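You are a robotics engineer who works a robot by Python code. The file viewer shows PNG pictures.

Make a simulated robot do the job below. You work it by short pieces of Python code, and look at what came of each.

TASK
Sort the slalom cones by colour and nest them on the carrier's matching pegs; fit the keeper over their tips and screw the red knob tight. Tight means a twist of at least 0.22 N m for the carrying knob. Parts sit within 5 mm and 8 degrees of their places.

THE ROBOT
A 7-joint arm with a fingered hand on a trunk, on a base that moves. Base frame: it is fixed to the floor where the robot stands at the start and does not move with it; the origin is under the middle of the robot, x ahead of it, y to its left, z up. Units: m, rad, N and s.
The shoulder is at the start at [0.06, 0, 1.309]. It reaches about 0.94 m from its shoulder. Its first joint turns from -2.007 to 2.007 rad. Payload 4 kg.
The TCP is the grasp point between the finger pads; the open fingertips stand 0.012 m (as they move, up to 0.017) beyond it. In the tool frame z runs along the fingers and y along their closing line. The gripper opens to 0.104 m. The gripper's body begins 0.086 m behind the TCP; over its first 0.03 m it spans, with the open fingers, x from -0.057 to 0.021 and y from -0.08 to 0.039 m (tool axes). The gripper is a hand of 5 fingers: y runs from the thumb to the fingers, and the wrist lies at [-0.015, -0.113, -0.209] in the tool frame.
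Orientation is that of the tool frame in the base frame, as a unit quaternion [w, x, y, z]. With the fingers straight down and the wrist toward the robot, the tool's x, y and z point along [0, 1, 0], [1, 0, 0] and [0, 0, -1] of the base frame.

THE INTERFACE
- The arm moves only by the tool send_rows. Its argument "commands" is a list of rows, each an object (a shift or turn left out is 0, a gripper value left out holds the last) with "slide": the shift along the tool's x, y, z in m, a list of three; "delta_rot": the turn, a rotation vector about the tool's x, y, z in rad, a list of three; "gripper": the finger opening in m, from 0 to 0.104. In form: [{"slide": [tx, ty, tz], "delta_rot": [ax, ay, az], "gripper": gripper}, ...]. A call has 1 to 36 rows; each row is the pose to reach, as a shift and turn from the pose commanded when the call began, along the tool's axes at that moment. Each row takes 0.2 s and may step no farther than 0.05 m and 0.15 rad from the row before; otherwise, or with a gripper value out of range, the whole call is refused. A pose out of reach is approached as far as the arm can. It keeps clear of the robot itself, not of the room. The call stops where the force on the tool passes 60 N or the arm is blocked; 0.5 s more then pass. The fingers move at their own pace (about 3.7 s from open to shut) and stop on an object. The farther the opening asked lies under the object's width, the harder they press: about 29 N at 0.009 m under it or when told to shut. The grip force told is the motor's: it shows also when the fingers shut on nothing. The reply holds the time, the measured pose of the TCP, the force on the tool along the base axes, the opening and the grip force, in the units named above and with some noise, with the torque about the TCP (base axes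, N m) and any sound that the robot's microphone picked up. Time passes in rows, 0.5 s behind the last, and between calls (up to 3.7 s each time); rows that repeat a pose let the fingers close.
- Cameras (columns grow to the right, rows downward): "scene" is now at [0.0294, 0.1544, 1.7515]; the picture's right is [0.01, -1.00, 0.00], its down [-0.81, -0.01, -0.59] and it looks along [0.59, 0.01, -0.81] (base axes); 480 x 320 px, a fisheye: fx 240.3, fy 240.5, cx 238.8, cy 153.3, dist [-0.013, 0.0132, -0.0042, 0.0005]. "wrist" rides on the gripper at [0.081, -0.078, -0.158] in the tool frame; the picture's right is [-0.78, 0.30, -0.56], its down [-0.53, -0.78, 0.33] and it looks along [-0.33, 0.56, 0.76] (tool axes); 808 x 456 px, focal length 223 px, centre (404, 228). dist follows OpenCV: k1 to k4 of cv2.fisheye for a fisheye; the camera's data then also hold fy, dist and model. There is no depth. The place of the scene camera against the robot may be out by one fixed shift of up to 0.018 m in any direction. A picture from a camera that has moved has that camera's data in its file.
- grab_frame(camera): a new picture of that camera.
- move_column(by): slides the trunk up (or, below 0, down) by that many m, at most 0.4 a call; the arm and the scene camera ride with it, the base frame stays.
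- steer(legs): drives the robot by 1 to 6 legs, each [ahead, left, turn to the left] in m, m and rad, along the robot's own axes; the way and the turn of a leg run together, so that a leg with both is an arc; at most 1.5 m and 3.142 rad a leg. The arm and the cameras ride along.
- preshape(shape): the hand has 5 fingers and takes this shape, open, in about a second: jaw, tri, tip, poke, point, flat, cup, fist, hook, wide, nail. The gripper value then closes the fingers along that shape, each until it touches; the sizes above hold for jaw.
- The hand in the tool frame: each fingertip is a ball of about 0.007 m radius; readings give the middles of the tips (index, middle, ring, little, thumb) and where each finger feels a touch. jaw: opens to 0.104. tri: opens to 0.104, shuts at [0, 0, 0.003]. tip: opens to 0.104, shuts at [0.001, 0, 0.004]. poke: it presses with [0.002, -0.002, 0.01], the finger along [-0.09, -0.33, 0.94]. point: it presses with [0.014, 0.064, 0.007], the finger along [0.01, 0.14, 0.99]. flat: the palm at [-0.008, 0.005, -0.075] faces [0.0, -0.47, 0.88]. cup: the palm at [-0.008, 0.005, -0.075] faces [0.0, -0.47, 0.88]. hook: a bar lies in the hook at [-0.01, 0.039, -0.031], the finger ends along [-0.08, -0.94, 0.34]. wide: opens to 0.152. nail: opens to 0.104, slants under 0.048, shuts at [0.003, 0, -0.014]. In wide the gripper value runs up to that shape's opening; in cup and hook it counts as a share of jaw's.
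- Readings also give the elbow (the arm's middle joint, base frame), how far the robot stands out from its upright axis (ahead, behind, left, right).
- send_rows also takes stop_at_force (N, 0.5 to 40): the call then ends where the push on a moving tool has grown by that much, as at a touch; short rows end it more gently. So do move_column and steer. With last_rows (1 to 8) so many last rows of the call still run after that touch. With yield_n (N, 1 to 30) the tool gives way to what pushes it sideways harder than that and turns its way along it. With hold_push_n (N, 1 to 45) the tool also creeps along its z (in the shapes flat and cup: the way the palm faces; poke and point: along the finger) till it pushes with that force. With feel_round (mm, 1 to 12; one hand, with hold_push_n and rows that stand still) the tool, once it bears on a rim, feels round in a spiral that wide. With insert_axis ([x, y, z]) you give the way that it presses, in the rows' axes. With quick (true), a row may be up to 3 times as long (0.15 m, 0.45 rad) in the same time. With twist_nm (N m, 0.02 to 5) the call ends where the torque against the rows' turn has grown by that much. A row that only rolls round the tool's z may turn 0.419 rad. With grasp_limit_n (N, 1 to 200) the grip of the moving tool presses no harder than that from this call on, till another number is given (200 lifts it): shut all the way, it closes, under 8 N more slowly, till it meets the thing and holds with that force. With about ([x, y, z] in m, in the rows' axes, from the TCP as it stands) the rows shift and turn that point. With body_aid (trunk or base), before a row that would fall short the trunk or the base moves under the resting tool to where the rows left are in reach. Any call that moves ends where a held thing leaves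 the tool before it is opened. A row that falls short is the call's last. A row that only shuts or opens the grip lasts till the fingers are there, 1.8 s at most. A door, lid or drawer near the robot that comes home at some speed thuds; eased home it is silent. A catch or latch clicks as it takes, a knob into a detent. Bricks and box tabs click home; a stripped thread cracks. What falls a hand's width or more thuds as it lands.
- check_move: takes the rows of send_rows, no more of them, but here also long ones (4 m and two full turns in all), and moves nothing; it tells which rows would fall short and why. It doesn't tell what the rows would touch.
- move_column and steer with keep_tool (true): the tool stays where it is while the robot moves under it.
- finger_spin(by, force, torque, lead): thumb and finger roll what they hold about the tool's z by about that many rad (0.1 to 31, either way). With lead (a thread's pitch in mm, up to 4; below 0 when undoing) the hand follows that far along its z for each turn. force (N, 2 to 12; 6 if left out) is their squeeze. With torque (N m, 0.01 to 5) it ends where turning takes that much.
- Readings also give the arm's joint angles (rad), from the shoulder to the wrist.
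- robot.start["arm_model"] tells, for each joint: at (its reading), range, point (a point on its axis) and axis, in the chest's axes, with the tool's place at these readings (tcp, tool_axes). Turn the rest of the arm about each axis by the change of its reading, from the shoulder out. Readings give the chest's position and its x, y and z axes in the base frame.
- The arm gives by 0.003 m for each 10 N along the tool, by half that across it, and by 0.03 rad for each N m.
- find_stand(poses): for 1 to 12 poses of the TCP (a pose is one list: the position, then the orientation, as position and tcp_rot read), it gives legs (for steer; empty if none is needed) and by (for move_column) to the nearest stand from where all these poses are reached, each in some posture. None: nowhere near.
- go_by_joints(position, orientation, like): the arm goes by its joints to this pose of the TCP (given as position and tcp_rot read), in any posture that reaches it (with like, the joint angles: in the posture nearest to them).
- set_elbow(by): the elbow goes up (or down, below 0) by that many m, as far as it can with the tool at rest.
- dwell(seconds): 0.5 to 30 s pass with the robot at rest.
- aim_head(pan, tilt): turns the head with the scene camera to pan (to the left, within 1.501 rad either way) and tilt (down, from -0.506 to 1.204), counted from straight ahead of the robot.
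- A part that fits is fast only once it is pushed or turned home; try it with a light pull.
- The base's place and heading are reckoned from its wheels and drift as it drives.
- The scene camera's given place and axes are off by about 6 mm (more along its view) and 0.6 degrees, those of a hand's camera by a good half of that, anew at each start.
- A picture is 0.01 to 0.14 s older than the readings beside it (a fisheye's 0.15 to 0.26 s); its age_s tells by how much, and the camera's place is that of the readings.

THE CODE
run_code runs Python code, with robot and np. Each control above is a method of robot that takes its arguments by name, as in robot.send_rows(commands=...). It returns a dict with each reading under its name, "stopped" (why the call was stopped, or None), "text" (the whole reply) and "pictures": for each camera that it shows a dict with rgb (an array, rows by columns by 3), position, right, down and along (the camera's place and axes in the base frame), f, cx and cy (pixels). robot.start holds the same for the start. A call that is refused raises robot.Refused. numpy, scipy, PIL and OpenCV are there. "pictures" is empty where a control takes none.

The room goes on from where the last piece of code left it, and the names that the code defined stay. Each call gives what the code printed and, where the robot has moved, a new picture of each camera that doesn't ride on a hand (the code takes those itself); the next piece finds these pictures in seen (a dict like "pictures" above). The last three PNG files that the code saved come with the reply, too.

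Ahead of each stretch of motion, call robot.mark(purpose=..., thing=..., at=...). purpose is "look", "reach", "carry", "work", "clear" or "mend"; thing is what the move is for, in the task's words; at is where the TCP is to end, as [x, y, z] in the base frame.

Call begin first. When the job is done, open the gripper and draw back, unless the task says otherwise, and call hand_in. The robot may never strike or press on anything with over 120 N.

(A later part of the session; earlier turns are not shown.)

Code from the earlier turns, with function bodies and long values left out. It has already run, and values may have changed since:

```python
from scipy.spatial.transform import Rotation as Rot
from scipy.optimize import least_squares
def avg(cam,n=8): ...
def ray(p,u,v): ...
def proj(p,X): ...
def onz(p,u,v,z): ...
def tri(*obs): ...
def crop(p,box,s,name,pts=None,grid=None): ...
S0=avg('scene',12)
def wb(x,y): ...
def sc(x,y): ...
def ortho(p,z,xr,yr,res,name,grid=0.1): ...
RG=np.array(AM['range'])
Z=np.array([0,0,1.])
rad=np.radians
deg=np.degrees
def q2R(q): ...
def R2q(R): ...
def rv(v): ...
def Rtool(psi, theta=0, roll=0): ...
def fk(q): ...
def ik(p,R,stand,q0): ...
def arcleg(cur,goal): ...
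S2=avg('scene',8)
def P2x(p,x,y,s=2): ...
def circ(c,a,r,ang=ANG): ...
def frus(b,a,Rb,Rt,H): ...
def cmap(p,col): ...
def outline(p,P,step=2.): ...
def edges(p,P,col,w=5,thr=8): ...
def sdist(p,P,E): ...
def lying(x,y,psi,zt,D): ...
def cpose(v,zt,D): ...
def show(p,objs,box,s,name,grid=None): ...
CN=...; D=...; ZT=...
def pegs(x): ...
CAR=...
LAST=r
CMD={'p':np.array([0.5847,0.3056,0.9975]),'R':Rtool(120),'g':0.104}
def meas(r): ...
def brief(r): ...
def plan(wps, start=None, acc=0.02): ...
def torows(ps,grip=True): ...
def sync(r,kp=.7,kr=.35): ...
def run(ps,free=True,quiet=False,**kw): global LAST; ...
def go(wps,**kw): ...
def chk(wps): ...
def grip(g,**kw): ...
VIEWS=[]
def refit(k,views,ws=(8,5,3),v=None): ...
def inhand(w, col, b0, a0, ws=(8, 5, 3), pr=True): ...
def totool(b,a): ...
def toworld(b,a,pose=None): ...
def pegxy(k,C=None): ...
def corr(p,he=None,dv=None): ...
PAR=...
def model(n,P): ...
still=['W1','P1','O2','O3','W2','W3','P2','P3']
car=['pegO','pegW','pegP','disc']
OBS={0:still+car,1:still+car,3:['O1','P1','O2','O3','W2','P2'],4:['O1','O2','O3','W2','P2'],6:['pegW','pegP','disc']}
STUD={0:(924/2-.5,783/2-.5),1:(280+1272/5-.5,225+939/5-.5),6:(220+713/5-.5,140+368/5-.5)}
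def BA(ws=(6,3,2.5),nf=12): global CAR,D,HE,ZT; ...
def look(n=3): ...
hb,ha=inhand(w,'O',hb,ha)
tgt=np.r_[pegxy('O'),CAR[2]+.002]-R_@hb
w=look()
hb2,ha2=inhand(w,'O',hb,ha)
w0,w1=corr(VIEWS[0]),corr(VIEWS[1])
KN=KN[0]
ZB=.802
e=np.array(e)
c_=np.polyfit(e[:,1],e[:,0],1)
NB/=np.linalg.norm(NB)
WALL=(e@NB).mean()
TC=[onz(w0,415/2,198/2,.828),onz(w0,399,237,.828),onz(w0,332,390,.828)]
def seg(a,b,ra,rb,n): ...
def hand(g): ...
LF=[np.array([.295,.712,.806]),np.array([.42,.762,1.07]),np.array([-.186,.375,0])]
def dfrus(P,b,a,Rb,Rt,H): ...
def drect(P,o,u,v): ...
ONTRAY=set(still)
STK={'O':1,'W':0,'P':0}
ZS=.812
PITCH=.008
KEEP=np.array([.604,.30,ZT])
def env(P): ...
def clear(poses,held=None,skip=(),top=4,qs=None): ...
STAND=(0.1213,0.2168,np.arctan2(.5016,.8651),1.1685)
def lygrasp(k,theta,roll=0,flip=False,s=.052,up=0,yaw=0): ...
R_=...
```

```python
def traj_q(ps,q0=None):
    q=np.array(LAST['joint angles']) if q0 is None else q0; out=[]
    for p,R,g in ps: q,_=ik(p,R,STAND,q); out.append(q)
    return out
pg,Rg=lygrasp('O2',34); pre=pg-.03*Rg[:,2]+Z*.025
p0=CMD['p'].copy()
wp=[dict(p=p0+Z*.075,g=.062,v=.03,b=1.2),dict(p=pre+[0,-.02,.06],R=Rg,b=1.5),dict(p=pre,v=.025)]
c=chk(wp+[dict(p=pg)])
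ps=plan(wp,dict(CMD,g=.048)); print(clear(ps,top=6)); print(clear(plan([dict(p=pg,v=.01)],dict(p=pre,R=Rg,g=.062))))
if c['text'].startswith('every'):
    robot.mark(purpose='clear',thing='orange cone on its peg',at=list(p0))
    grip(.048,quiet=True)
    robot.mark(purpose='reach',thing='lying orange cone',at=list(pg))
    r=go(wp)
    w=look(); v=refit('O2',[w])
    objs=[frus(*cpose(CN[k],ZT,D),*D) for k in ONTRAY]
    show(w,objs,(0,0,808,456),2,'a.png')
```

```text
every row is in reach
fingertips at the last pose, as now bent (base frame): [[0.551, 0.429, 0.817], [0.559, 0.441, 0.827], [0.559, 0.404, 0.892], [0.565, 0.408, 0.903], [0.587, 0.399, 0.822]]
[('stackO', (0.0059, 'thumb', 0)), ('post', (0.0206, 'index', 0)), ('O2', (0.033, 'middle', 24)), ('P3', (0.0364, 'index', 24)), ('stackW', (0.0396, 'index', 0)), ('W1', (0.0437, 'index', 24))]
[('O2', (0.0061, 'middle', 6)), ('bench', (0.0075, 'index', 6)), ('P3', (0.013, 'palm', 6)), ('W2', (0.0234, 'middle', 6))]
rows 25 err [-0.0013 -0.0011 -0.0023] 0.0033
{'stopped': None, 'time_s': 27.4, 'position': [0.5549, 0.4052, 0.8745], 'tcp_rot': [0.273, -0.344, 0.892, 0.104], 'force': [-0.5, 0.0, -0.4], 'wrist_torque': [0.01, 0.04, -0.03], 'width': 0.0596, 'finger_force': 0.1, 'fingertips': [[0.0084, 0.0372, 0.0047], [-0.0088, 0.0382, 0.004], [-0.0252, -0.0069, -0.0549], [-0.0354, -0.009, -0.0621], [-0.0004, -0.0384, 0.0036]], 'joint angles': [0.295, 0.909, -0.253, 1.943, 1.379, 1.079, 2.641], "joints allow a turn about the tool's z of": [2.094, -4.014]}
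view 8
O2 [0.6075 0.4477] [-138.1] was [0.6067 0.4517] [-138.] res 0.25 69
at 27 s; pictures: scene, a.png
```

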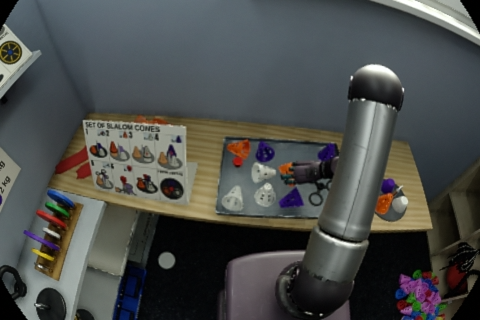

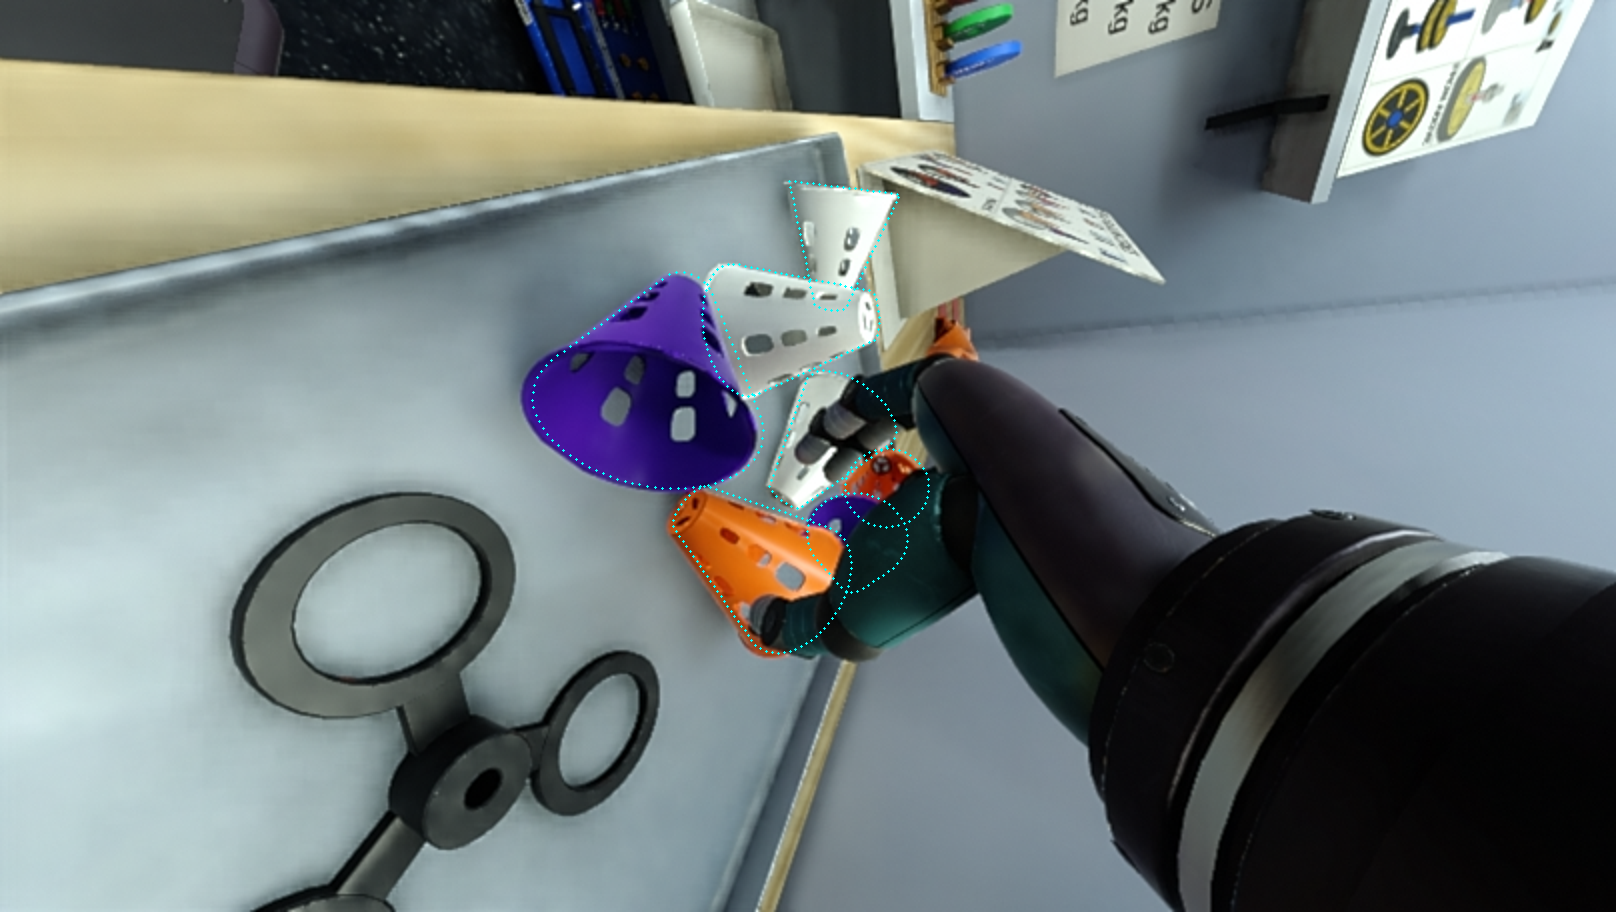

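```python
OBS[8]=['O2','P3','W1','W3','W2']; OBS[7]=['pegW','pegP','disc']; STUD[7]=(200+817/4-.5,100+316/4-.5)
BA(ws=(7,3,2.5))
for k in CN: CN[k]=list(PAR[k])
w=corr(VIEWS[8]); objs=[frus(*cpose(CN[k],ZT,D),*D) for k in ONTRAY]
show(w,objs,(230,60,600,350),4,'a.png')
print('leaflet corner',tri(P2x(w,1166,283),(S2,557/3+2,379/3-1)), tri(P2x(w,864,167),(S2,561/3+2,603/3-1)))
print('prop top',[ (lambda o,d:(o+d*(0.75-o@[-.41,.912,0])/(d@[-.41,.912,0])).round(3))(*ray(*P2x(w,*uv))) for uv in ((1080,252),(895,320))])
```

```text
he [-0.0001  0.0061  0.0034 -0.0004  0.0002  0.0048 -0.0005]
D [0.0383 0.0124 0.0799]
ZT [0.802]
CAR [ 0.6993 -0.0027  0.807   2.5215  0.0562  0.0342  0.0197  0.0472]
disc [0.1002]
stud [0.919]
O1 [0.7092 0.4413]
W1 [0.463 0.473]
P1 [0.7626 0.3262]
O2 [ 0.6082  0.4513 -2.4119]
O3 [0.5932 0.6324 1.6965]
W2 [ 0.5164  0.5454 -0.8375]
W3 [0.3624 0.554  0.3061]
P2 [0.6104 0.553  0.6469]
P3 [0.5098 0.3582 2.3875]
0 [ 0.0001  0.0004  0.0002 -0.0012  0.0004 -0.0001]
1 [-0.0007  0.0003  0.     -0.001  -0.0011  0.0006]
3 [ 0.0003 -0.0004 -0.0004  0.0006  0.0004 -0.0005]
4 [ 0.0002  0.0001  0.0005  0.0003  0.001  -0.001 ]
6 [-0.0001 -0.0007 -0.0004  0.0017 -0.0009  0.0009]
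8 [ 0.0002 -0.0003  0.0001  0.0003  0.0007  0.0005]
7 [ 0.      0.0006  0.     -0.0007 -0.0002 -0.0002]
median 0.20816677203249828
leaflet corner (array([0.4216, 0.764 , 1.065 ]), [0.0014, 0.0014]) (array([0.2876, 0.7101, 0.8075]), [0.0078, 0.0078])
prop top [array([0.335, 0.973, 1.012]), array([0.391, 0.998, 0.752])]
at 27 s; pictures: a.png
```

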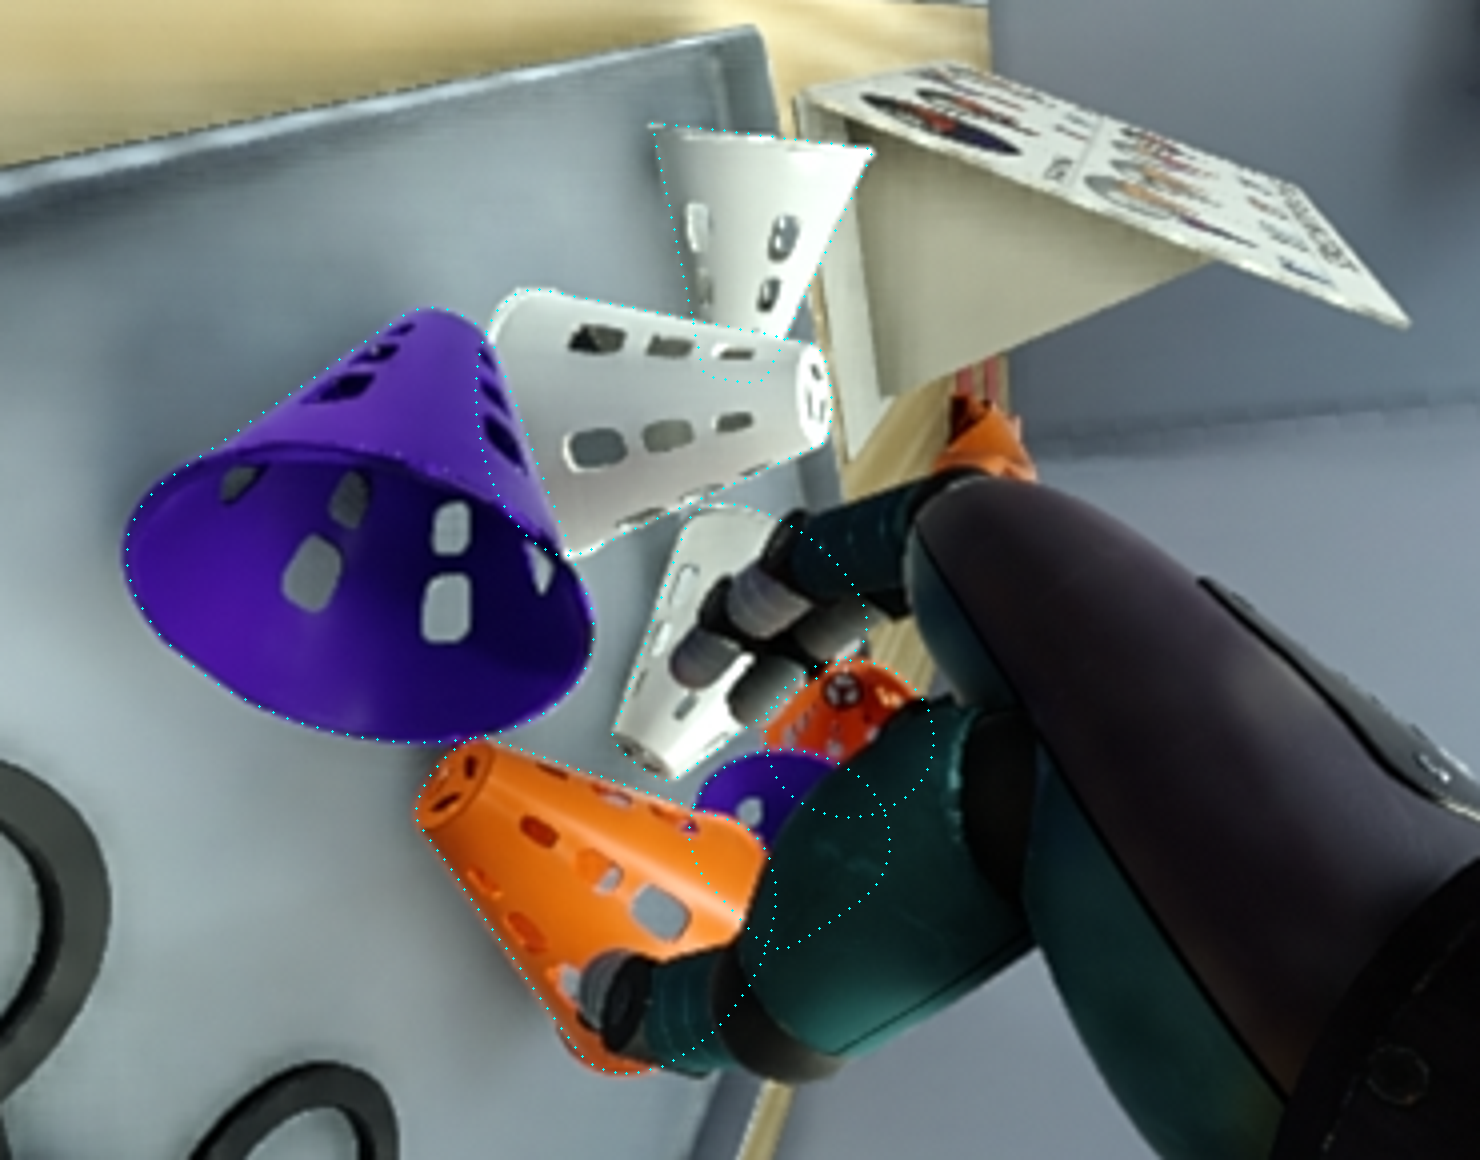

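```python
pg,Rg=lygrasp('O2',34)
r=go([dict(p=pg,R=Rg,v=.015)])
w=look(); v=refit('O2',[w])
if np.linalg.norm(r['force'])<3:
    r=grip(.031)
    w=look(); hb,ha=inhand(w,'O',*totool(*cpose(CN['O2'],ZT,D)))
    show(w,[frus(*toworld(hb,ha),*D)],(280,150,540,380),5,'a.png')
```

```text
rows 6 err [-0.0008  0.0013  0.    ] 0.0037
{'stopped': None, 'time_s': 28.9, 'position': [0.5693, 0.4185, 0.8249], 'tcp_rot': [0.272, -0.341, 0.894, 0.103], 'force': [-0.3, 0.3, -0.1], 'wrist_torque': [0.0, 0.0, 0.0], 'width': 0.0596, 'finger_force': 0.0, 'fingertips': [[0.0084, 0.0372, 0.0047], [-0.0088, 0.0382, 0.004], [-0.0252, -0.0069, -0.0549], [-0.0354, -0.009, -0.0621], [-0.0004, -0.0384, 0.0036]], 'joint angles': [0.305, 1.059, -0.206, 1.838, 1.443, 1.037, 2.601], "joints allow a turn about the tool's z of": [2.443, -4.014]}
view 9
O2 [0.6095 0.4527] [-139.7] was [0.6082 0.4513] [-138.2] res 0.3 57
rows 1 err [-0.0016 -0.0002 -0.0007] 0.0024
{'stopped': None, 'time_s': 30.1, 'position': [0.5679, 0.4179, 0.8242], 'tcp_rot': [0.272, -0.341, 0.894, 0.103], 'force': [-0.8, 0.5, 0.2], 'mean force': [-0.03, -0.02, 0.07], 'wrist_torque': [-0.02, -0.03, 0.03], 'width': 0.0391, 'finger_force': 8.4, 'fingertips': [[0.0091, 0.0236, 0.0028], [-0.0091, 0.0282, 0.0031], [-0.0246, -0.0067, -0.06], [-0.0362, -0.0081, -0.0659], [0.0003, -0.0253, 0.0023]], 'touch': [[0.007, 0.0194, 0.0029], [-0.0104, 0.022, 0.0038], None, None, [-0.0024, -0.0209, 0.0029]], 'joint angles': [0.307, 1.061, -0.204, 1.838, 1.445, 1.037, 2.599], "joints allow a turn about the tool's z of": [2.443, -4.014]}
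view 10
in hand: base [-0.0533 -0.0068  0.0185] axis [ 0.953  0.11  -0.281] world axis [-0.781 -0.55  -0.297] world base [0.6131 0.4492 0.8385] res 0.25 58
at 30 s; pictures: scene, a.png
```

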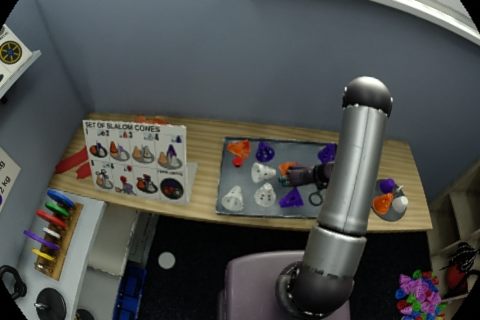

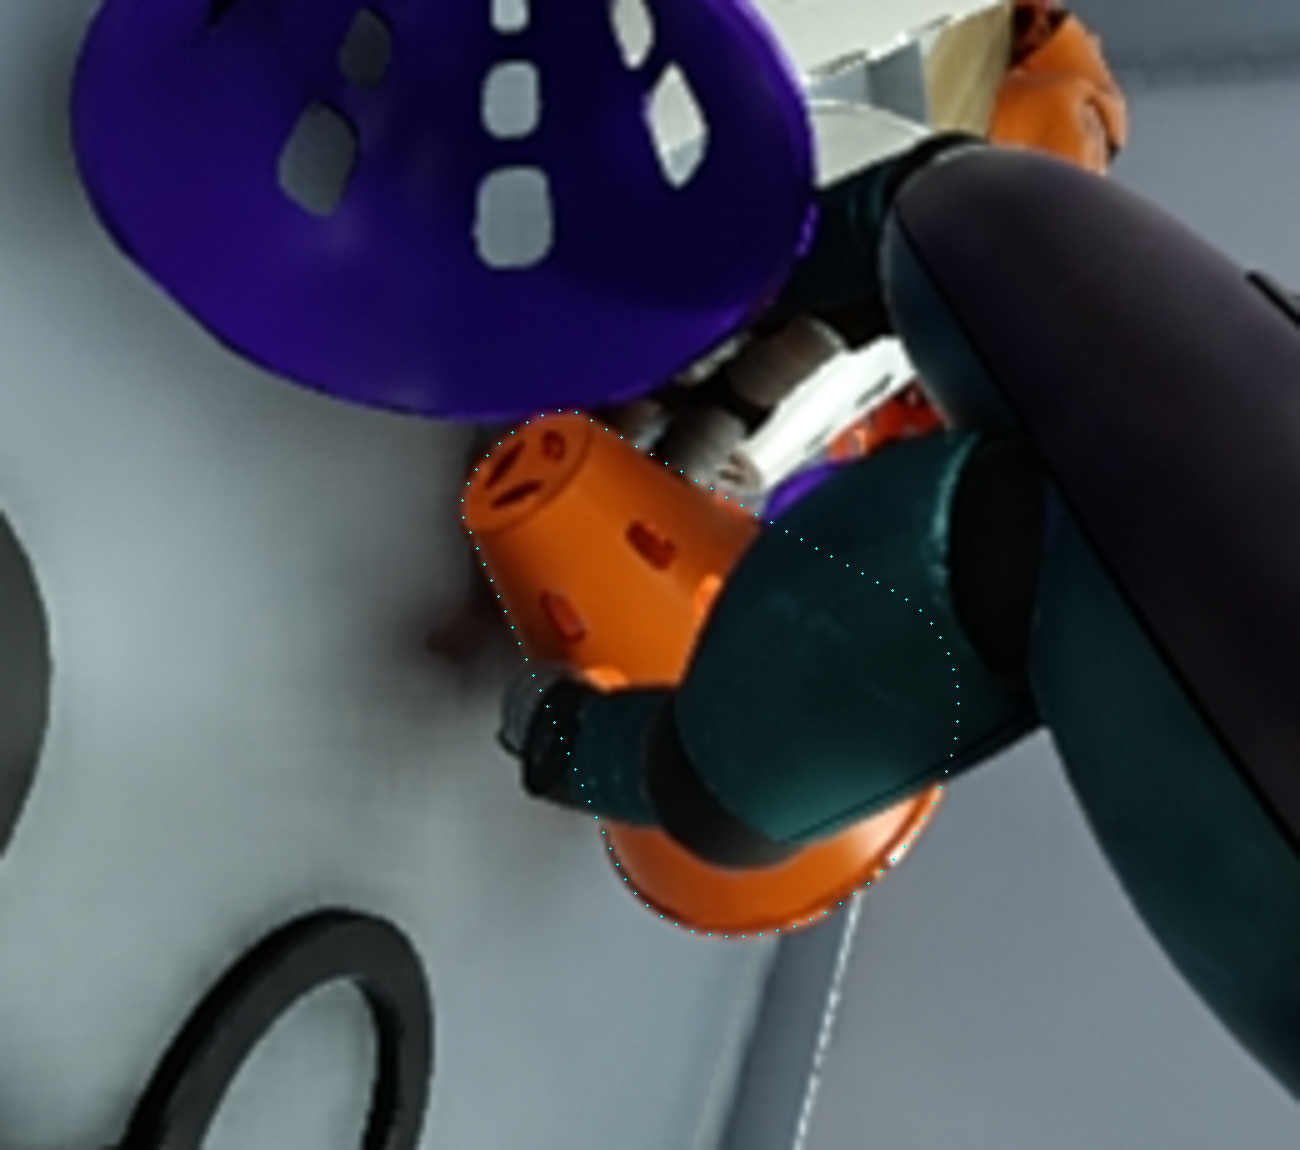

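```python
def align(a,b):
    c=np.cross(a,b); n=np.linalg.norm(c); return np.eye(3) if n<1e-9 else rv(c/n*np.arctan2(n,a@b))
def placeR(ha,psi):
    R=Rtool(psi,-deg(np.arctan2(ha[0],-ha[2]))); return align(R@ha,Z)@R
Rp=placeR(ha,-40); hov=np.r_[pegxy('O'),.912]-Rp@hb; p0=CMD['p'].copy()
wp=[dict(p=p0+Z*.025,v=.015),dict(p=p0+[0.005,-.005,.10],v=.035,b=1.5),dict(p=hov+[-.005,.012,.03],R=Rp,b=1.2),dict(p=hov,v=.02)]
c=chk(wp+[dict(p=hov-Z*.09)]); ps=plan(wp); ONTRAY.discard('O2')
print(clear(ps[3:],held=(hb,ha),top=5)); print(clear([(hov-Z*.09,Rp,.06)],top=5))
if c['text'].startswith('every'):
    robot.mark(purpose='carry',thing='second orange cone to the orange peg',at=list(hov-Z*.085))
    r=go(wp)
    w=look(); hb,ha=inhand(w,'O',hb,ha)
    show(w,[frus(*toworld(hb,ha),*D),frus(np.r_[pegxy('O'),CAR[2]],Z,*D)]+[model(n,PAR)[0] for n in car[1:]],(250,100,650,420),4,'a.png')
```

```text
would fall short: row 5 (row 5: the arm would meet the robot's body; short by 0.051 m and 0.0 rad; another posture of the arm reaches the last pose; with body_aid the robot looks for a place from which the rows are in reach)
fingertips at the last pose, as now bent (base frame): [[0.641, 0.01, 0.887], [0.633, 0.009, 0.87], [0.606, 0.077, 0.869], [0.599, 0.083, 0.86], [0.67, 0.049, 0.874]]
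[('post', (0.0159, 'held', 21)), ('stackO', (0.0317, 'held', 21)), ('P3', (0.042, 'held', 0)), ('stackW', (0.0675, 'held', 21)), ('stackP', (0.0675, 'held', 21))]
[('stackO', (0.0101, 'thumb', 0)), ('rim', (0.0277, 'wrist', 0)), ('disc', (0.0314, 'little', 0)), ('bench', (0.038, 'little', 0)), ('keeper', (0.046, 'wrist', 0))]
at 30 s; pictures: scene
```

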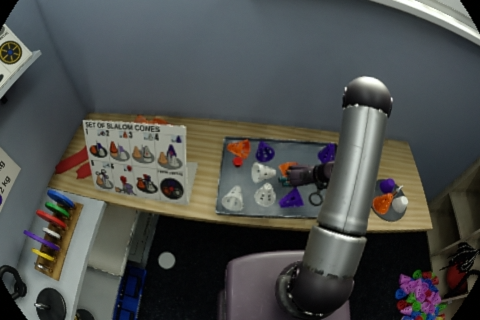

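```python
def wfk(q):
    a,b,_=fk(q); Rc=rv(Z*STAND[2]); return Rc@a+[STAND[0],STAND[1],STAND[3]],Rc@b
def ikn(p,R,q0,j3=None):
    c=np.array([STAND[0],STAND[1],STAND[3]]); Rc=rv(Z*STAND[2]); pl=Rc.T@(np.array(p)-c); Rl=Rc.T@R; j3=q0[2] if j3 is None else j3
    def f(q): a,b,_=fk(q); return np.r_[(a-pl)*5,Rot.from_matrix(b.T@Rl).as_rotvec(),0.003*(q[2]-j3)]
    s=least_squares(f,np.clip(q0,RG[:,0]+1e-3,RG[:,1]-1e-3),bounds=(RG[:,0],RG[:,1])); return s.x,np.linalg.norm(s.fun[:6])
def jline(qa,qb,n=14,g=None):
    qs=[qa+(qb-qa)*t for t in np.linspace(0,1,n)]; return [(*wfk(q),CMD['g'] if g is None else g) for q in qs],qs
lift=p0+[0.005,-.005,.12]
qa,_=ikn(lift,Rg,np.array(LAST['joint angles']))
for psi in (-50,-35,-20):
    Rp=placeR(ha,psi); hov=np.r_[pegxy('O'),.915]-Rp@hb
    qb,e_=ikn(hov,Rp,np.array([.4,1.2,-.2,1.8,1.2,-1.2,1.2])); ps,qs=jline(qa,qb)
    print(psi,qa.round(2),qb.round(2),round(e_,4),clear(ps,held=(hb,ha),qs=qs)); print(np.array([p for p,_,_ in ps]).round(3)[::2].tolist())
    chk([dict(p=p,R=R) for p,R,_ in ps]+[dict(p=hov-Z*.09)])
```

```text
-50 [ 0.33  0.73 -0.2   1.92  1.22  1.08  2.87] [ 0.33  1.11 -0.2   1.68  1.79 -1.29  0.91] 0.0 [('P1', (-0.0114, 'held', 4)), ('stackO', (-0.0039, 'held', 12)), ('rim', (0.0097, 'held', 6)), ('post', (0.0117, 'held', 12))]
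[[0.575, 0.413, 0.945], [0.647, 0.359, 0.903], [0.699, 0.288, 0.882], [0.726, 0.212, 0.88], [0.728, 0.141, 0.894], [0.709, 0.083, 0.919], [0.674, 0.043, 0.953]]
every row is in reach
fingertips at the last pose, as now bent (base frame): [[0.637, 0.012, 0.89], [0.63, 0.013, 0.873], [0.615, 0.085, 0.872], [0.609, 0.092, 0.863], [0.673, 0.046, 0.877]]
-35 [ 0.33  0.73 -0.2   1.92  1.22  1.08  2.87] [ 0.35  1.06 -0.2   1.88  1.43 -1.2   1.12] 0.0 [('stackO', (-0.0068, 'held', 12)), ('rim', (-0.0028, 'held', 6)), ('post', (0.0142, 'held', 13)), ('bench', (0.0147, 'held', 7))]
[[0.575, 0.413, 0.945], [0.625, 0.355, 0.897], [0.662, 0.285, 0.871], [0.683, 0.211, 0.865], [0.688, 0.142, 0.879], [0.681, 0.085, 0.908], [0.663, 0.044, 0.949]]
every row is in reach
fingertips at the last pose, as now bent (base frame): [[0.642, 0.009, 0.89], [0.635, 0.007, 0.873], [0.602, 0.073, 0.872], [0.595, 0.078, 0.863], [0.669, 0.05, 0.877]]
-20 [ 0.33  0.73 -0.2   1.92  1.22  1.08  2.87] [ 0.44  1.03 -0.2   2.04  1.01 -1.22  1.33] 0.0 [('stackO', (-0.0108, 'held', 11)), ('rim', (-0.0015, 'held', 6)), ('bench', (0.0029, 'held', 7)), ('keeper', (0.0128, 'middle', 4))]
[[0.575, 0.413, 0.945], [0.608, 0.343, 0.89], [0.631, 0.265, 0.86], [0.647, 0.188, 0.855], [0.655, 0.121, 0.872], [0.657, 0.07, 0.905], [0.654, 0.039, 0.948]]
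every row is in reach
fingertips at the last pose, as now bent (base frame): [[0.648, 0.007, 0.89], [0.641, 0.003, 0.873], [0.592, 0.058, 0.872], [0.584, 0.061, 0.863], [0.663, 0.053, 0.877]]
at 30 s; pictures: scene
```

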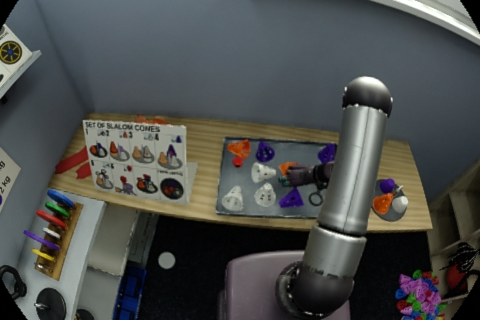

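```python
def swing(qa,pa,Ra,qb,pb,Rb,arch=.03,n=6,g=None,ga=None):
    out=[]
    for t in np.linspace(0,1,n+1)[1:]:
        q=qa+(qb-qa)*t; p=pa+(pb-pa)*t+Z*arch*4*t*(1-t)
        def f(x): qq=q.copy(); qq[[0,1,3]]=x; return np.r_[wfk(qq)[0]-p,.002*(x-q[[0,1,3]])]
        q[[0,1,3]]=least_squares(f,q[[0,1,3]]).x
        d=dict(p=p,R=wfk(q)[1] if t<1 else Rb,b=1.2)
        if g is not None: d['g']=ga+(g-ga)*t
        out.append(d)
    return out
def chkrows(ps,extra=()):
    ps=list(ps)+list(extra)
    if len(ps)>36: ps=[ps[i] for i in np.unique(np.linspace(0,len(ps)-1-len(extra),36-len(extra)).round().astype(int))]+list(extra)
    r=robot.check_move(commands=torows(ps,False)); print(r['text'].split('\n')[0]); return r['text'].startswith('every')
Rp=placeR(ha,-35); hov=np.r_[pegxy('O'),.908]-Rp@hb; hi=hov+[-.003,.008,.025]
qb,e_=ikn(hi,Rp,np.array([.4,1.2,-.2,1.8,1.2,-1.2,1.2]))
wp=[dict(p=p0+Z*.025,v=.015),dict(p=lift,v=.035,b=1.5)]+swing(qa,lift,Rg,qb,hi,Rp)+[dict(p=hov,v=.02)]
ps=plan(wp); print(clear(ps[3:],held=(hb,ha),top=5))
if chkrows(ps,[(hov-Z*.09,Rp,0)]):
    robot.mark(purpose='carry',thing='second orange cone to the orange peg',at=list(hov-Z*.085))
    r=run(ps)
    w=look(); hb,ha=inhand(w,'O',hb,ha)
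    show(w,[frus(*toworld(hb,ha),*D),frus(np.r_[pegxy('O'),CAR[2]],Z,*D)]+[model(n,PAR)[0] for n in car[1:]],(250,100,650,420),4,'a.png')
```

```text
[('post', (0.0142, 'held', 25)), ('stackO', (0.0294, 'held', 25)), ('P3', (0.0456, 'held', 0)), ('stackW', (0.0637, 'held', 25)), ('stackP', (0.0637, 'held', 25))]
every row is in reach
rows 29 err [-0.0001 -0.0008 -0.0016] 0.005
{'stopped': None, 'time_s': 36.3, 'position': [0.651, 0.0302, 0.9632], 'tcp_rot': [0.224, 0.772, -0.21, 0.557], 'force': [0.2, 0.4, 0.5], 'wrist_torque': [-0.01, 0.04, 0.01], 'width': 0.038, 'finger_force': 8.1, 'fingertips': [[0.0079, 0.0239, 0.0044], [-0.0096, 0.027, 0.0036], [-0.0258, -0.0041, -0.066], [-0.0366, -0.0046, -0.0707], [0.0003, -0.025, 0.0031]], 'touch': [[0.0071, 0.0192, 0.0038], [-0.0095, 0.0225, 0.0039], None, None, [-0.0021, -0.0205, 0.0031]], 'joint angles': [-0.024, 1.237, -0.637, 1.871, 1.723, -0.826, 1.134], "joints allow a turn about the tool's z of": [5.411, -1.745]}
view 11
in hand: base [-0.0534 -0.0052  0.0219] axis [ 0.939  0.108 -0.326] world axis [-0.038  0.031  0.999] world base [0.6552 0.0257 0.9056] res 0.28 54
at 36 s; pictures: scene, a.png
```

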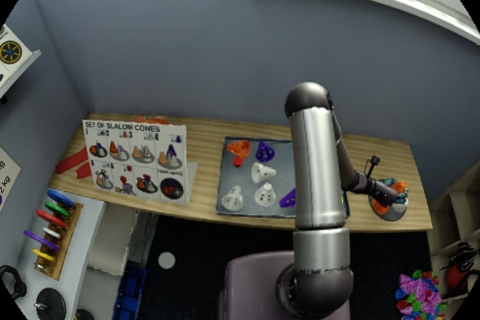

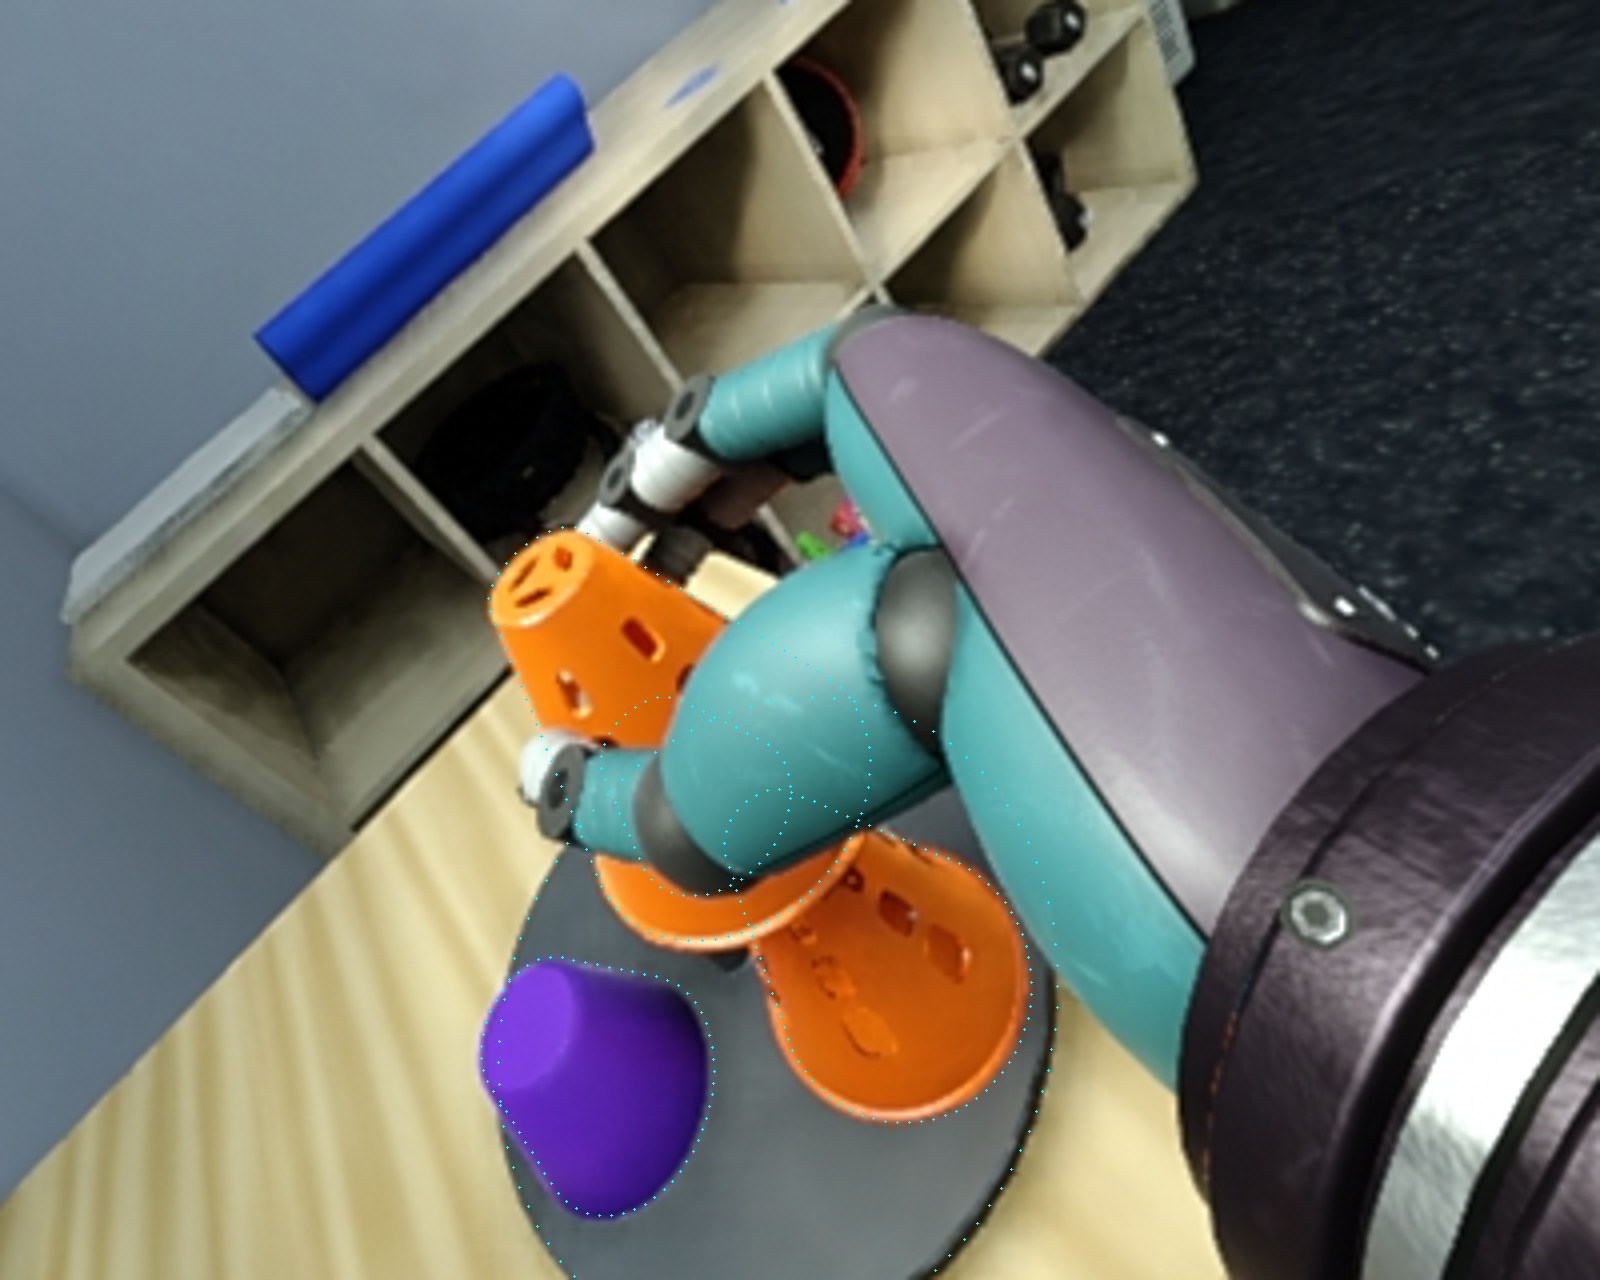

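```python
ZS=.808
Rp=align(CMD['R']@ha,Z)@CMD['R']; tgt=np.r_[pegxy('O'),.820]-Rp@hb
print(clear([(tgt,Rp,.06)],top=5))
r=go([dict(p=tgt+Z*.05,R=Rp,v=.02),dict(p=tgt+Z*.015,v=.02),dict(p=tgt,v=.008)])
w=look(); hb2,ha2=inhand(w,'O',hb,ha)
show(w,[frus(*toworld(hb2,ha2),*D)]+[model(n,PAR)[0] for n in car[1:]],(250,130,550,400),4,'a.png')
for th,ro,s_,up,yw in ((20,0,.052,0,0),(20,0,.046,0.002,0),(22,4,.046,0.002,0),(20,0,.05,0.002,5),(20,0,.05,0.002,10),(20,4,.05,0.002,8),(24,4,.05,0.002,8),(16,0,.054,0.002,6)):
    p_,R_=lygrasp('O3',th,ro,s=s_,up=up,yaw=yw)
    for j3 in (0,-.4,.4):
        q,e_=ikn(p_,R_,np.array([0,1,j3,1.6,0,.8,1.5])); print(th,ro,s_,yw,q.round(2),clear([(p_,R_,.056)],qs=[q],top=5))
```

```text
[('stackO', (0.0114, 'middle', 0)), ('rim', (0.0329, 'palm', 0)), ('disc', (0.0334, 'little', 0)), ('bench', (0.0397, 'little', 0)), ('post', (0.0488, 'index', 0))]
rows 8 err [-0.0003  0.0006 -0.0005] 0.0038
{'stopped': None, 'time_s': 38.3, 'position': [0.6512, 0.0333, 0.8774], 'tcp_rot': [0.215, 0.787, -0.214, 0.538], 'force': [0.5, -0.5, 0.1], 'wrist_torque': [-0.06, -0.02, 0.01], 'width': 0.038, 'finger_force': 7.8, 'fingertips': [[0.0079, 0.0239, 0.0044], [-0.0096, 0.027, 0.0036], [-0.0258, -0.0041, -0.066], [-0.0366, -0.0046, -0.0707], [0.0003, -0.025, 0.0031]], 'touch': [[0.0073, 0.0189, 0.0029], [-0.009, 0.0215, 0.0039], None, None, [-0.0024, -0.02, 0.0028]], 'joint angles': [0.023, 1.426, -0.559, 1.733, 1.772, -0.826, 1.164], "joints allow a turn about the tool's z of": [1.047, -1.396]}
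view 12
in hand: base [-0.05   -0.0107  0.0128] axis [ 0.935  0.116 -0.336] world axis [-0.011 -0.002  1.   ] world base [0.6504 0.0401 0.8251] res 0.24 61
20 0 0.052 0 [-0.49  1.23 -0.    1.19 -1.04  0.84  1.54] [('rim', (0.0008, 'index', 0)), ('O3', (0.0013, 'ring', 0)), ('bench', (0.0094, 'index', 0)), ('knob', (0.0212, 'thumb', 0)), ('leaflet', (0.0218, 'wrist', 0))]
20 0 0.052 0 [-0.72  1.27 -0.4   1.19 -0.55  0.68  1.32] [('rim', (0.0008, 'index', 0)), ('O3', (0.0013, 'ring', 0)), ('bench', (0.0094, 'index', 0)), ('leaflet', (0.0154, 'forearm', 0)), ('knob', (0.0212, 'thumb', 0))]
20 0 0.052 0 [-0.27  1.27  0.4   1.19 -1.42  1.04  1.64] [('rim', (0.0008, 'index', 0)), ('O3', (0.0013, 'ring', 0)), ('bench', (0.0094, 'index', 0)), ('knob', (0.0212, 'thumb', 0)), ('leaflet', (0.0218, 'wrist', 0))]
20 0 0.046 0 [-0.49  1.21 -0.    1.21 -1.05  0.83  1.55] [('O3', (0.0011, 'ring', 0)), ('rim', (0.0048, 'index', 0)), ('bench', (0.0133, 'index', 0)), ('knob', (0.0166, 'thumb', 0)), ('leaflet', (0.0241, 'wrist', 0))]
20 0 0.046 0 [-0.72  1.25 -0.4   1.21 -0.56  0.67  1.32] [('O3', (0.0011, 'ring', 0)), ('rim', (0.0048, 'index', 0)), ('bench', (0.0133, 'index', 0)), ('knob', (0.0166, 'thumb', 0)), ('leaflet', (0.02, 'forearm', 0))]
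20 0 0.046 0 [-0.26  1.25  0.4   1.21 -1.42  1.04  1.64] [('O3', (0.0011, 'ring', 0)), ('rim', (0.0048, 'index', 0)), ('bench', (0.0133, 'index', 0)), ('knob', (0.0166, 'thumb', 0)), ('leaflet', (0.0241, 'wrist', 0))]
22 4 0.046 0 [-0.48  1.23 -0.    1.13 -0.92  0.89  1.4 ] [('O3', (0.001, 'middle', 0)), ('rim', (0.0018, 'index', 0)), ('bench', (0.0107, 'index', 0)), ('knob', (0.0173, 'thumb', 0)), ('leaflet', (0.0259, 'forearm', 0))]
22 4 0.046 0 [-0.69  1.27 -0.4   1.13 -0.44  0.75  1.18] [('O3', (0.001, 'middle', 0)), ('rim', (0.0018, 'index', 0)), ('bench', (0.0107, 'index', 0)), ('knob', (0.0173, 'thumb', 0)), ('leaflet', (0.0186, 'forearm', 0))]
22 4 0.046 0 [-0.26  1.27  0.4   1.13 -1.32  1.08  1.51] [('O3', (0.001, 'middle', 0)), ('rim', (0.0018, 'index', 0)), ('bench', (0.0107, 'index', 0)), ('knob', (0.0173, 'thumb', 0)), ('leaflet', (0.029, 'wrist', 0))]
20 0 0.05 5 [-0.49  1.19 -0.    1.25 -1.11  0.77  1.54] [('O3', (0.0028, 'ring', 0)), ('rim', (0.0031, 'index', 0)), ('bench', (0.012, 'index', 0)), ('knob', (0.0173, 'thumb', 0)), ('leaflet', (0.0254, 'wrist', 0))]
20 0 0.05 5 [-0.72  1.24 -0.4   1.25 -0.6   0.6   1.31] [('O3', (0.0028, 'ring', 0)), ('rim', (0.0031, 'index', 0)), ('bench', (0.012, 'index', 0)), ('knob', (0.0173, 'thumb', 0)), ('leaflet', (0.024, 'forearm', 0))]
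20 0 0.05 5 [-0.25  1.24  0.4   1.25 -1.48  0.99  1.62] [('O3', (0.0028, 'ring', 0)), ('rim', (0.0031, 'index', 0)), ('bench', (0.012, 'index', 0)), ('knob', (0.0173, 'thumb', 0)), ('leaflet', (0.0254, 'wrist', 0))]
20 0 0.05 10 [-0.48  1.17 -0.    1.3  -1.18  0.7   1.54] [('O3', (0.0029, 'thumb', 0)), ('rim', (0.0034, 'index', 0)), ('bench', (0.012, 'index', 0)), ('knob', (0.0152, 'thumb', 0)), ('leaflet', (0.0308, 'wrist', 0))]
20 0 0.05 10 [-0.73  1.22 -0.4   1.3  -0.67  0.51  1.3 ] [('O3', (0.0029, 'thumb', 0)), ('rim', (0.0034, 'index', 0)), ('bench', (0.012, 'index', 0)), ('knob', (0.0152, 'thumb', 0)), ('leaflet', (0.0308, 'wrist', 0))]
20 0 0.05 10 [-0.23  1.22  0.4   1.3  -1.54  0.93  1.61] [('O3', (0.0029, 'thumb', 0)), ('rim', (0.0034, 'index', 0)), ('bench', (0.012, 'index', 0)), ('knob', (0.0152, 'thumb', 0)), ('leaflet', (0.0308, 'wrist', 0))]
20 4 0.05 8 [-0.46  1.19 -0.    1.23 -1.01  0.74  1.41] [('rim', (0.0007, 'index', 0)), ('O3', (0.0032, 'ring', 0)), ('bench', (0.0098, 'index', 0)), ('knob', (0.0166, 'thumb', 0)), ('leaflet', (0.0346, 'wrist', 0))]
20 4 0.05 8 [-0.7   1.23 -0.4   1.23 -0.49  0.58  1.14] [('rim', (0.0007, 'index', 0)), ('O3', (0.0032, 'ring', 0)), ('bench', (0.0098, 'index', 0)), ('knob', (0.0166, 'thumb', 0)), ('leaflet', (0.0312, 'forearm', 0))]
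20 4 0.05 8 [-0.23  1.23  0.4   1.23 -1.4   0.94  1.51] [('rim', (0.0007, 'index', 0)), ('O3', (0.0032, 'ring', 0)), ('bench', (0.0098, 'index', 0)), ('knob', (0.0166, 'thumb', 0)), ('leaflet', (0.0346, 'wrist', 0))]
24 4 0.05 8 [-0.48  1.22 -0.    1.18 -1.    0.81  1.36] [('rim', (-0.0002, 'index', 0)), ('O3', (0.0036, 'thumb', 0)), ('bench', (0.0092, 'index', 0)), ('knob', (0.0167, 'thumb', 0)), ('leaflet', (0.0255, 'wrist', 0))]
24 4 0.05 8 [-0.71  1.26 -0.4   1.18 -0.5   0.66  1.12] [('rim', (-0.0002, 'index', 0)), ('O3', (0.0036, 'thumb', 0)), ('bench', (0.0092, 'index', 0)), ('knob', (0.0167, 'thumb', 0)), ('leaflet', (0.0189, 'forearm', 0))]
24 4 0.05 8 [-0.26  1.26  0.4   1.18 -1.39  1.01  1.46] [('rim', (-0.0002, 'index', 0)), ('O3', (0.0036, 'thumb', 0)), ('bench', (0.0092, 'index', 0)), ('knob', (0.0167, 'thumb', 0)), ('leaflet', (0.0255, 'wrist', 0))]
16 0 0.054 6 [-0.47  1.17 -0.    1.3  -1.15  0.68  1.6 ] [('O3', (0.0017, 'ring', 0)), ('rim', (0.0019, 'index', 0)), ('bench', (0.0114, 'index', 0)), ('knob', (0.0198, 'thumb', 0)), ('leaflet', (0.0346, 'wrist', 0))]
16 0 0.054 6 [-0.72  1.22 -0.4   1.3  -0.61  0.5   1.34] [('O3', (0.0017, 'ring', 0)), ('rim', (0.0019, 'index', 0)), ('bench', (0.0114, 'index', 0)), ('knob', (0.0198, 'thumb', 0)), ('leaflet', (0.0346, 'wrist', 0))]
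16 0 0.054 6 [-0.23  1.22  0.4   1.3  -1.51  0.91  1.68] [('O3', (0.0017, 'ring', 0)), ('rim', (0.0019, 'index', 0)), ('bench', (0.0114, 'index', 0)), ('knob', (0.0198, 'thumb', 0)), ('leaflet', (0.0346, 'wrist', 0))]
at 38 s; pictures: scene, a.png
```

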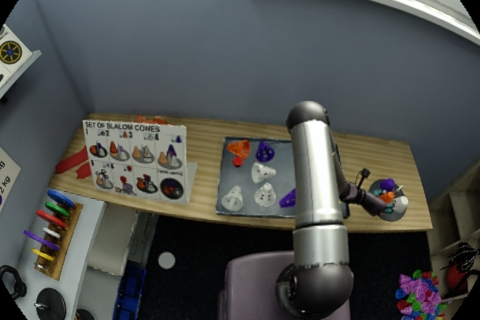

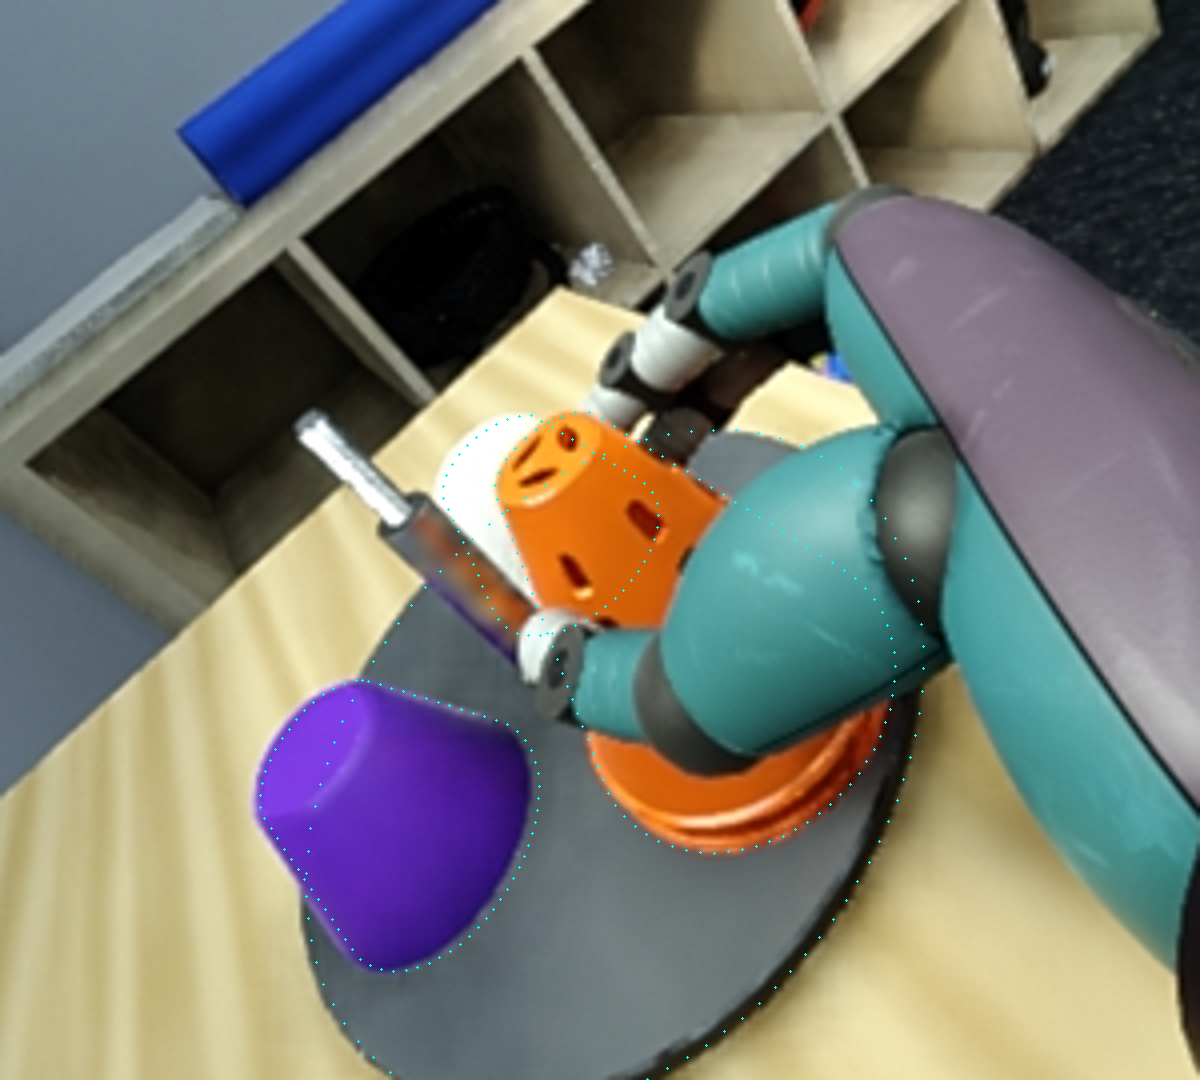

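```python
LF=[np.array([.292,.711,.806]),np.array([.422,.763,1.067]),np.array([-.186,.375,0])]
STK['O']=2
print('tray corner',tri(P2x(corr(VIEWS[0]),415,199),P2x(corr(VIEWS[1]),394,54),P2x(corr(VIEWS[3]),357,199)))
def rimz(obs):
    for z_ in (.818,.822,.826,.83): print(z_,[round(float(onz(corr(VIEWS[i]),u,v,z_)@[.887,.462,0]),4) for i,u,v in obs])
rimz([(0,301,164.5),(1,120+900/6-.5,20+388/6-.5),(3,280+500/5-.5,170+336/5-.5),(4,280+400/5-.5,170+188/5-.5)])
pg,Rg=lygrasp('O3',20,0,s=.048,up=.002,yaw=8); pre=pg+Z*.052+[.006,-.003,0]; hi=pre+[.02,-.05,.04]
p0=CMD['p'].copy(); R0=CMD['R']; out=p0-.015*R0[:,2]+Z*.07
qa,_=ikn(out,R0,np.array(LAST['joint angles'])); qb,_=ikn(hi,Rg,np.array([-.5,1.1,-.2,1.3,-1,.7,1.5]))
wpA=[dict(p=out,v=.03,b=1.2)]+swing(qa,out,R0,qb,hi,Rg)+[dict(p=pre,v=.025)]
wpB=[dict(p=out,v=.03,b=1.2),dict(p=hi+Z*.02,R=Rg,b=1.2),dict(p=pre,v=.025)]
for wp in (wpA,wpB):
    ps=plan(wp,dict(CMD,g=.058)); qs=traj_q(ps); print(len(ps),clear(ps,qs=qs,top=5),qs[-1].round(2)); chkrows(ps,[(pg,Rg,0)])
```

```text
tray corner (array([0.6149, 0.7454, 0.8268]), [0.001, 0.0006, 0.0004])
0.818 [0.8996, 0.9008, 0.8971, 0.8887]
0.822 [0.8968, 0.8969, 0.8947, 0.886]
0.826 [0.8941, 0.893, 0.8923, 0.8832]
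0.83 [0.8913, 0.8891, 0.8899, 0.8805]
31 [('stackO', (0.0122, 'middle', 0)), ('O3', (0.0177, 'thumb', 28)), ('leaflet', (0.031, 'wrist', 30)), ('rim', (0.0385, 'index', 30)), ('knob', (0.0408, 'thumb', 30))] [-0.47  1.06  0.    1.33  2.05 -0.75 -1.69]
every row is in reach
27 [('stackO', (0.0122, 'middle', 0)), ('O3', (0.019, 'thumb', 26)), ('leaflet', (0.031, 'wrist', 26)), ('rim', (0.0385, 'index', 26)), ('knob', (0.0408, 'thumb', 26))] [-0.47  1.06  0.    1.33  2.05 -0.75 -1.69]
every row is in reach
at 38 s; pictures: scene
```

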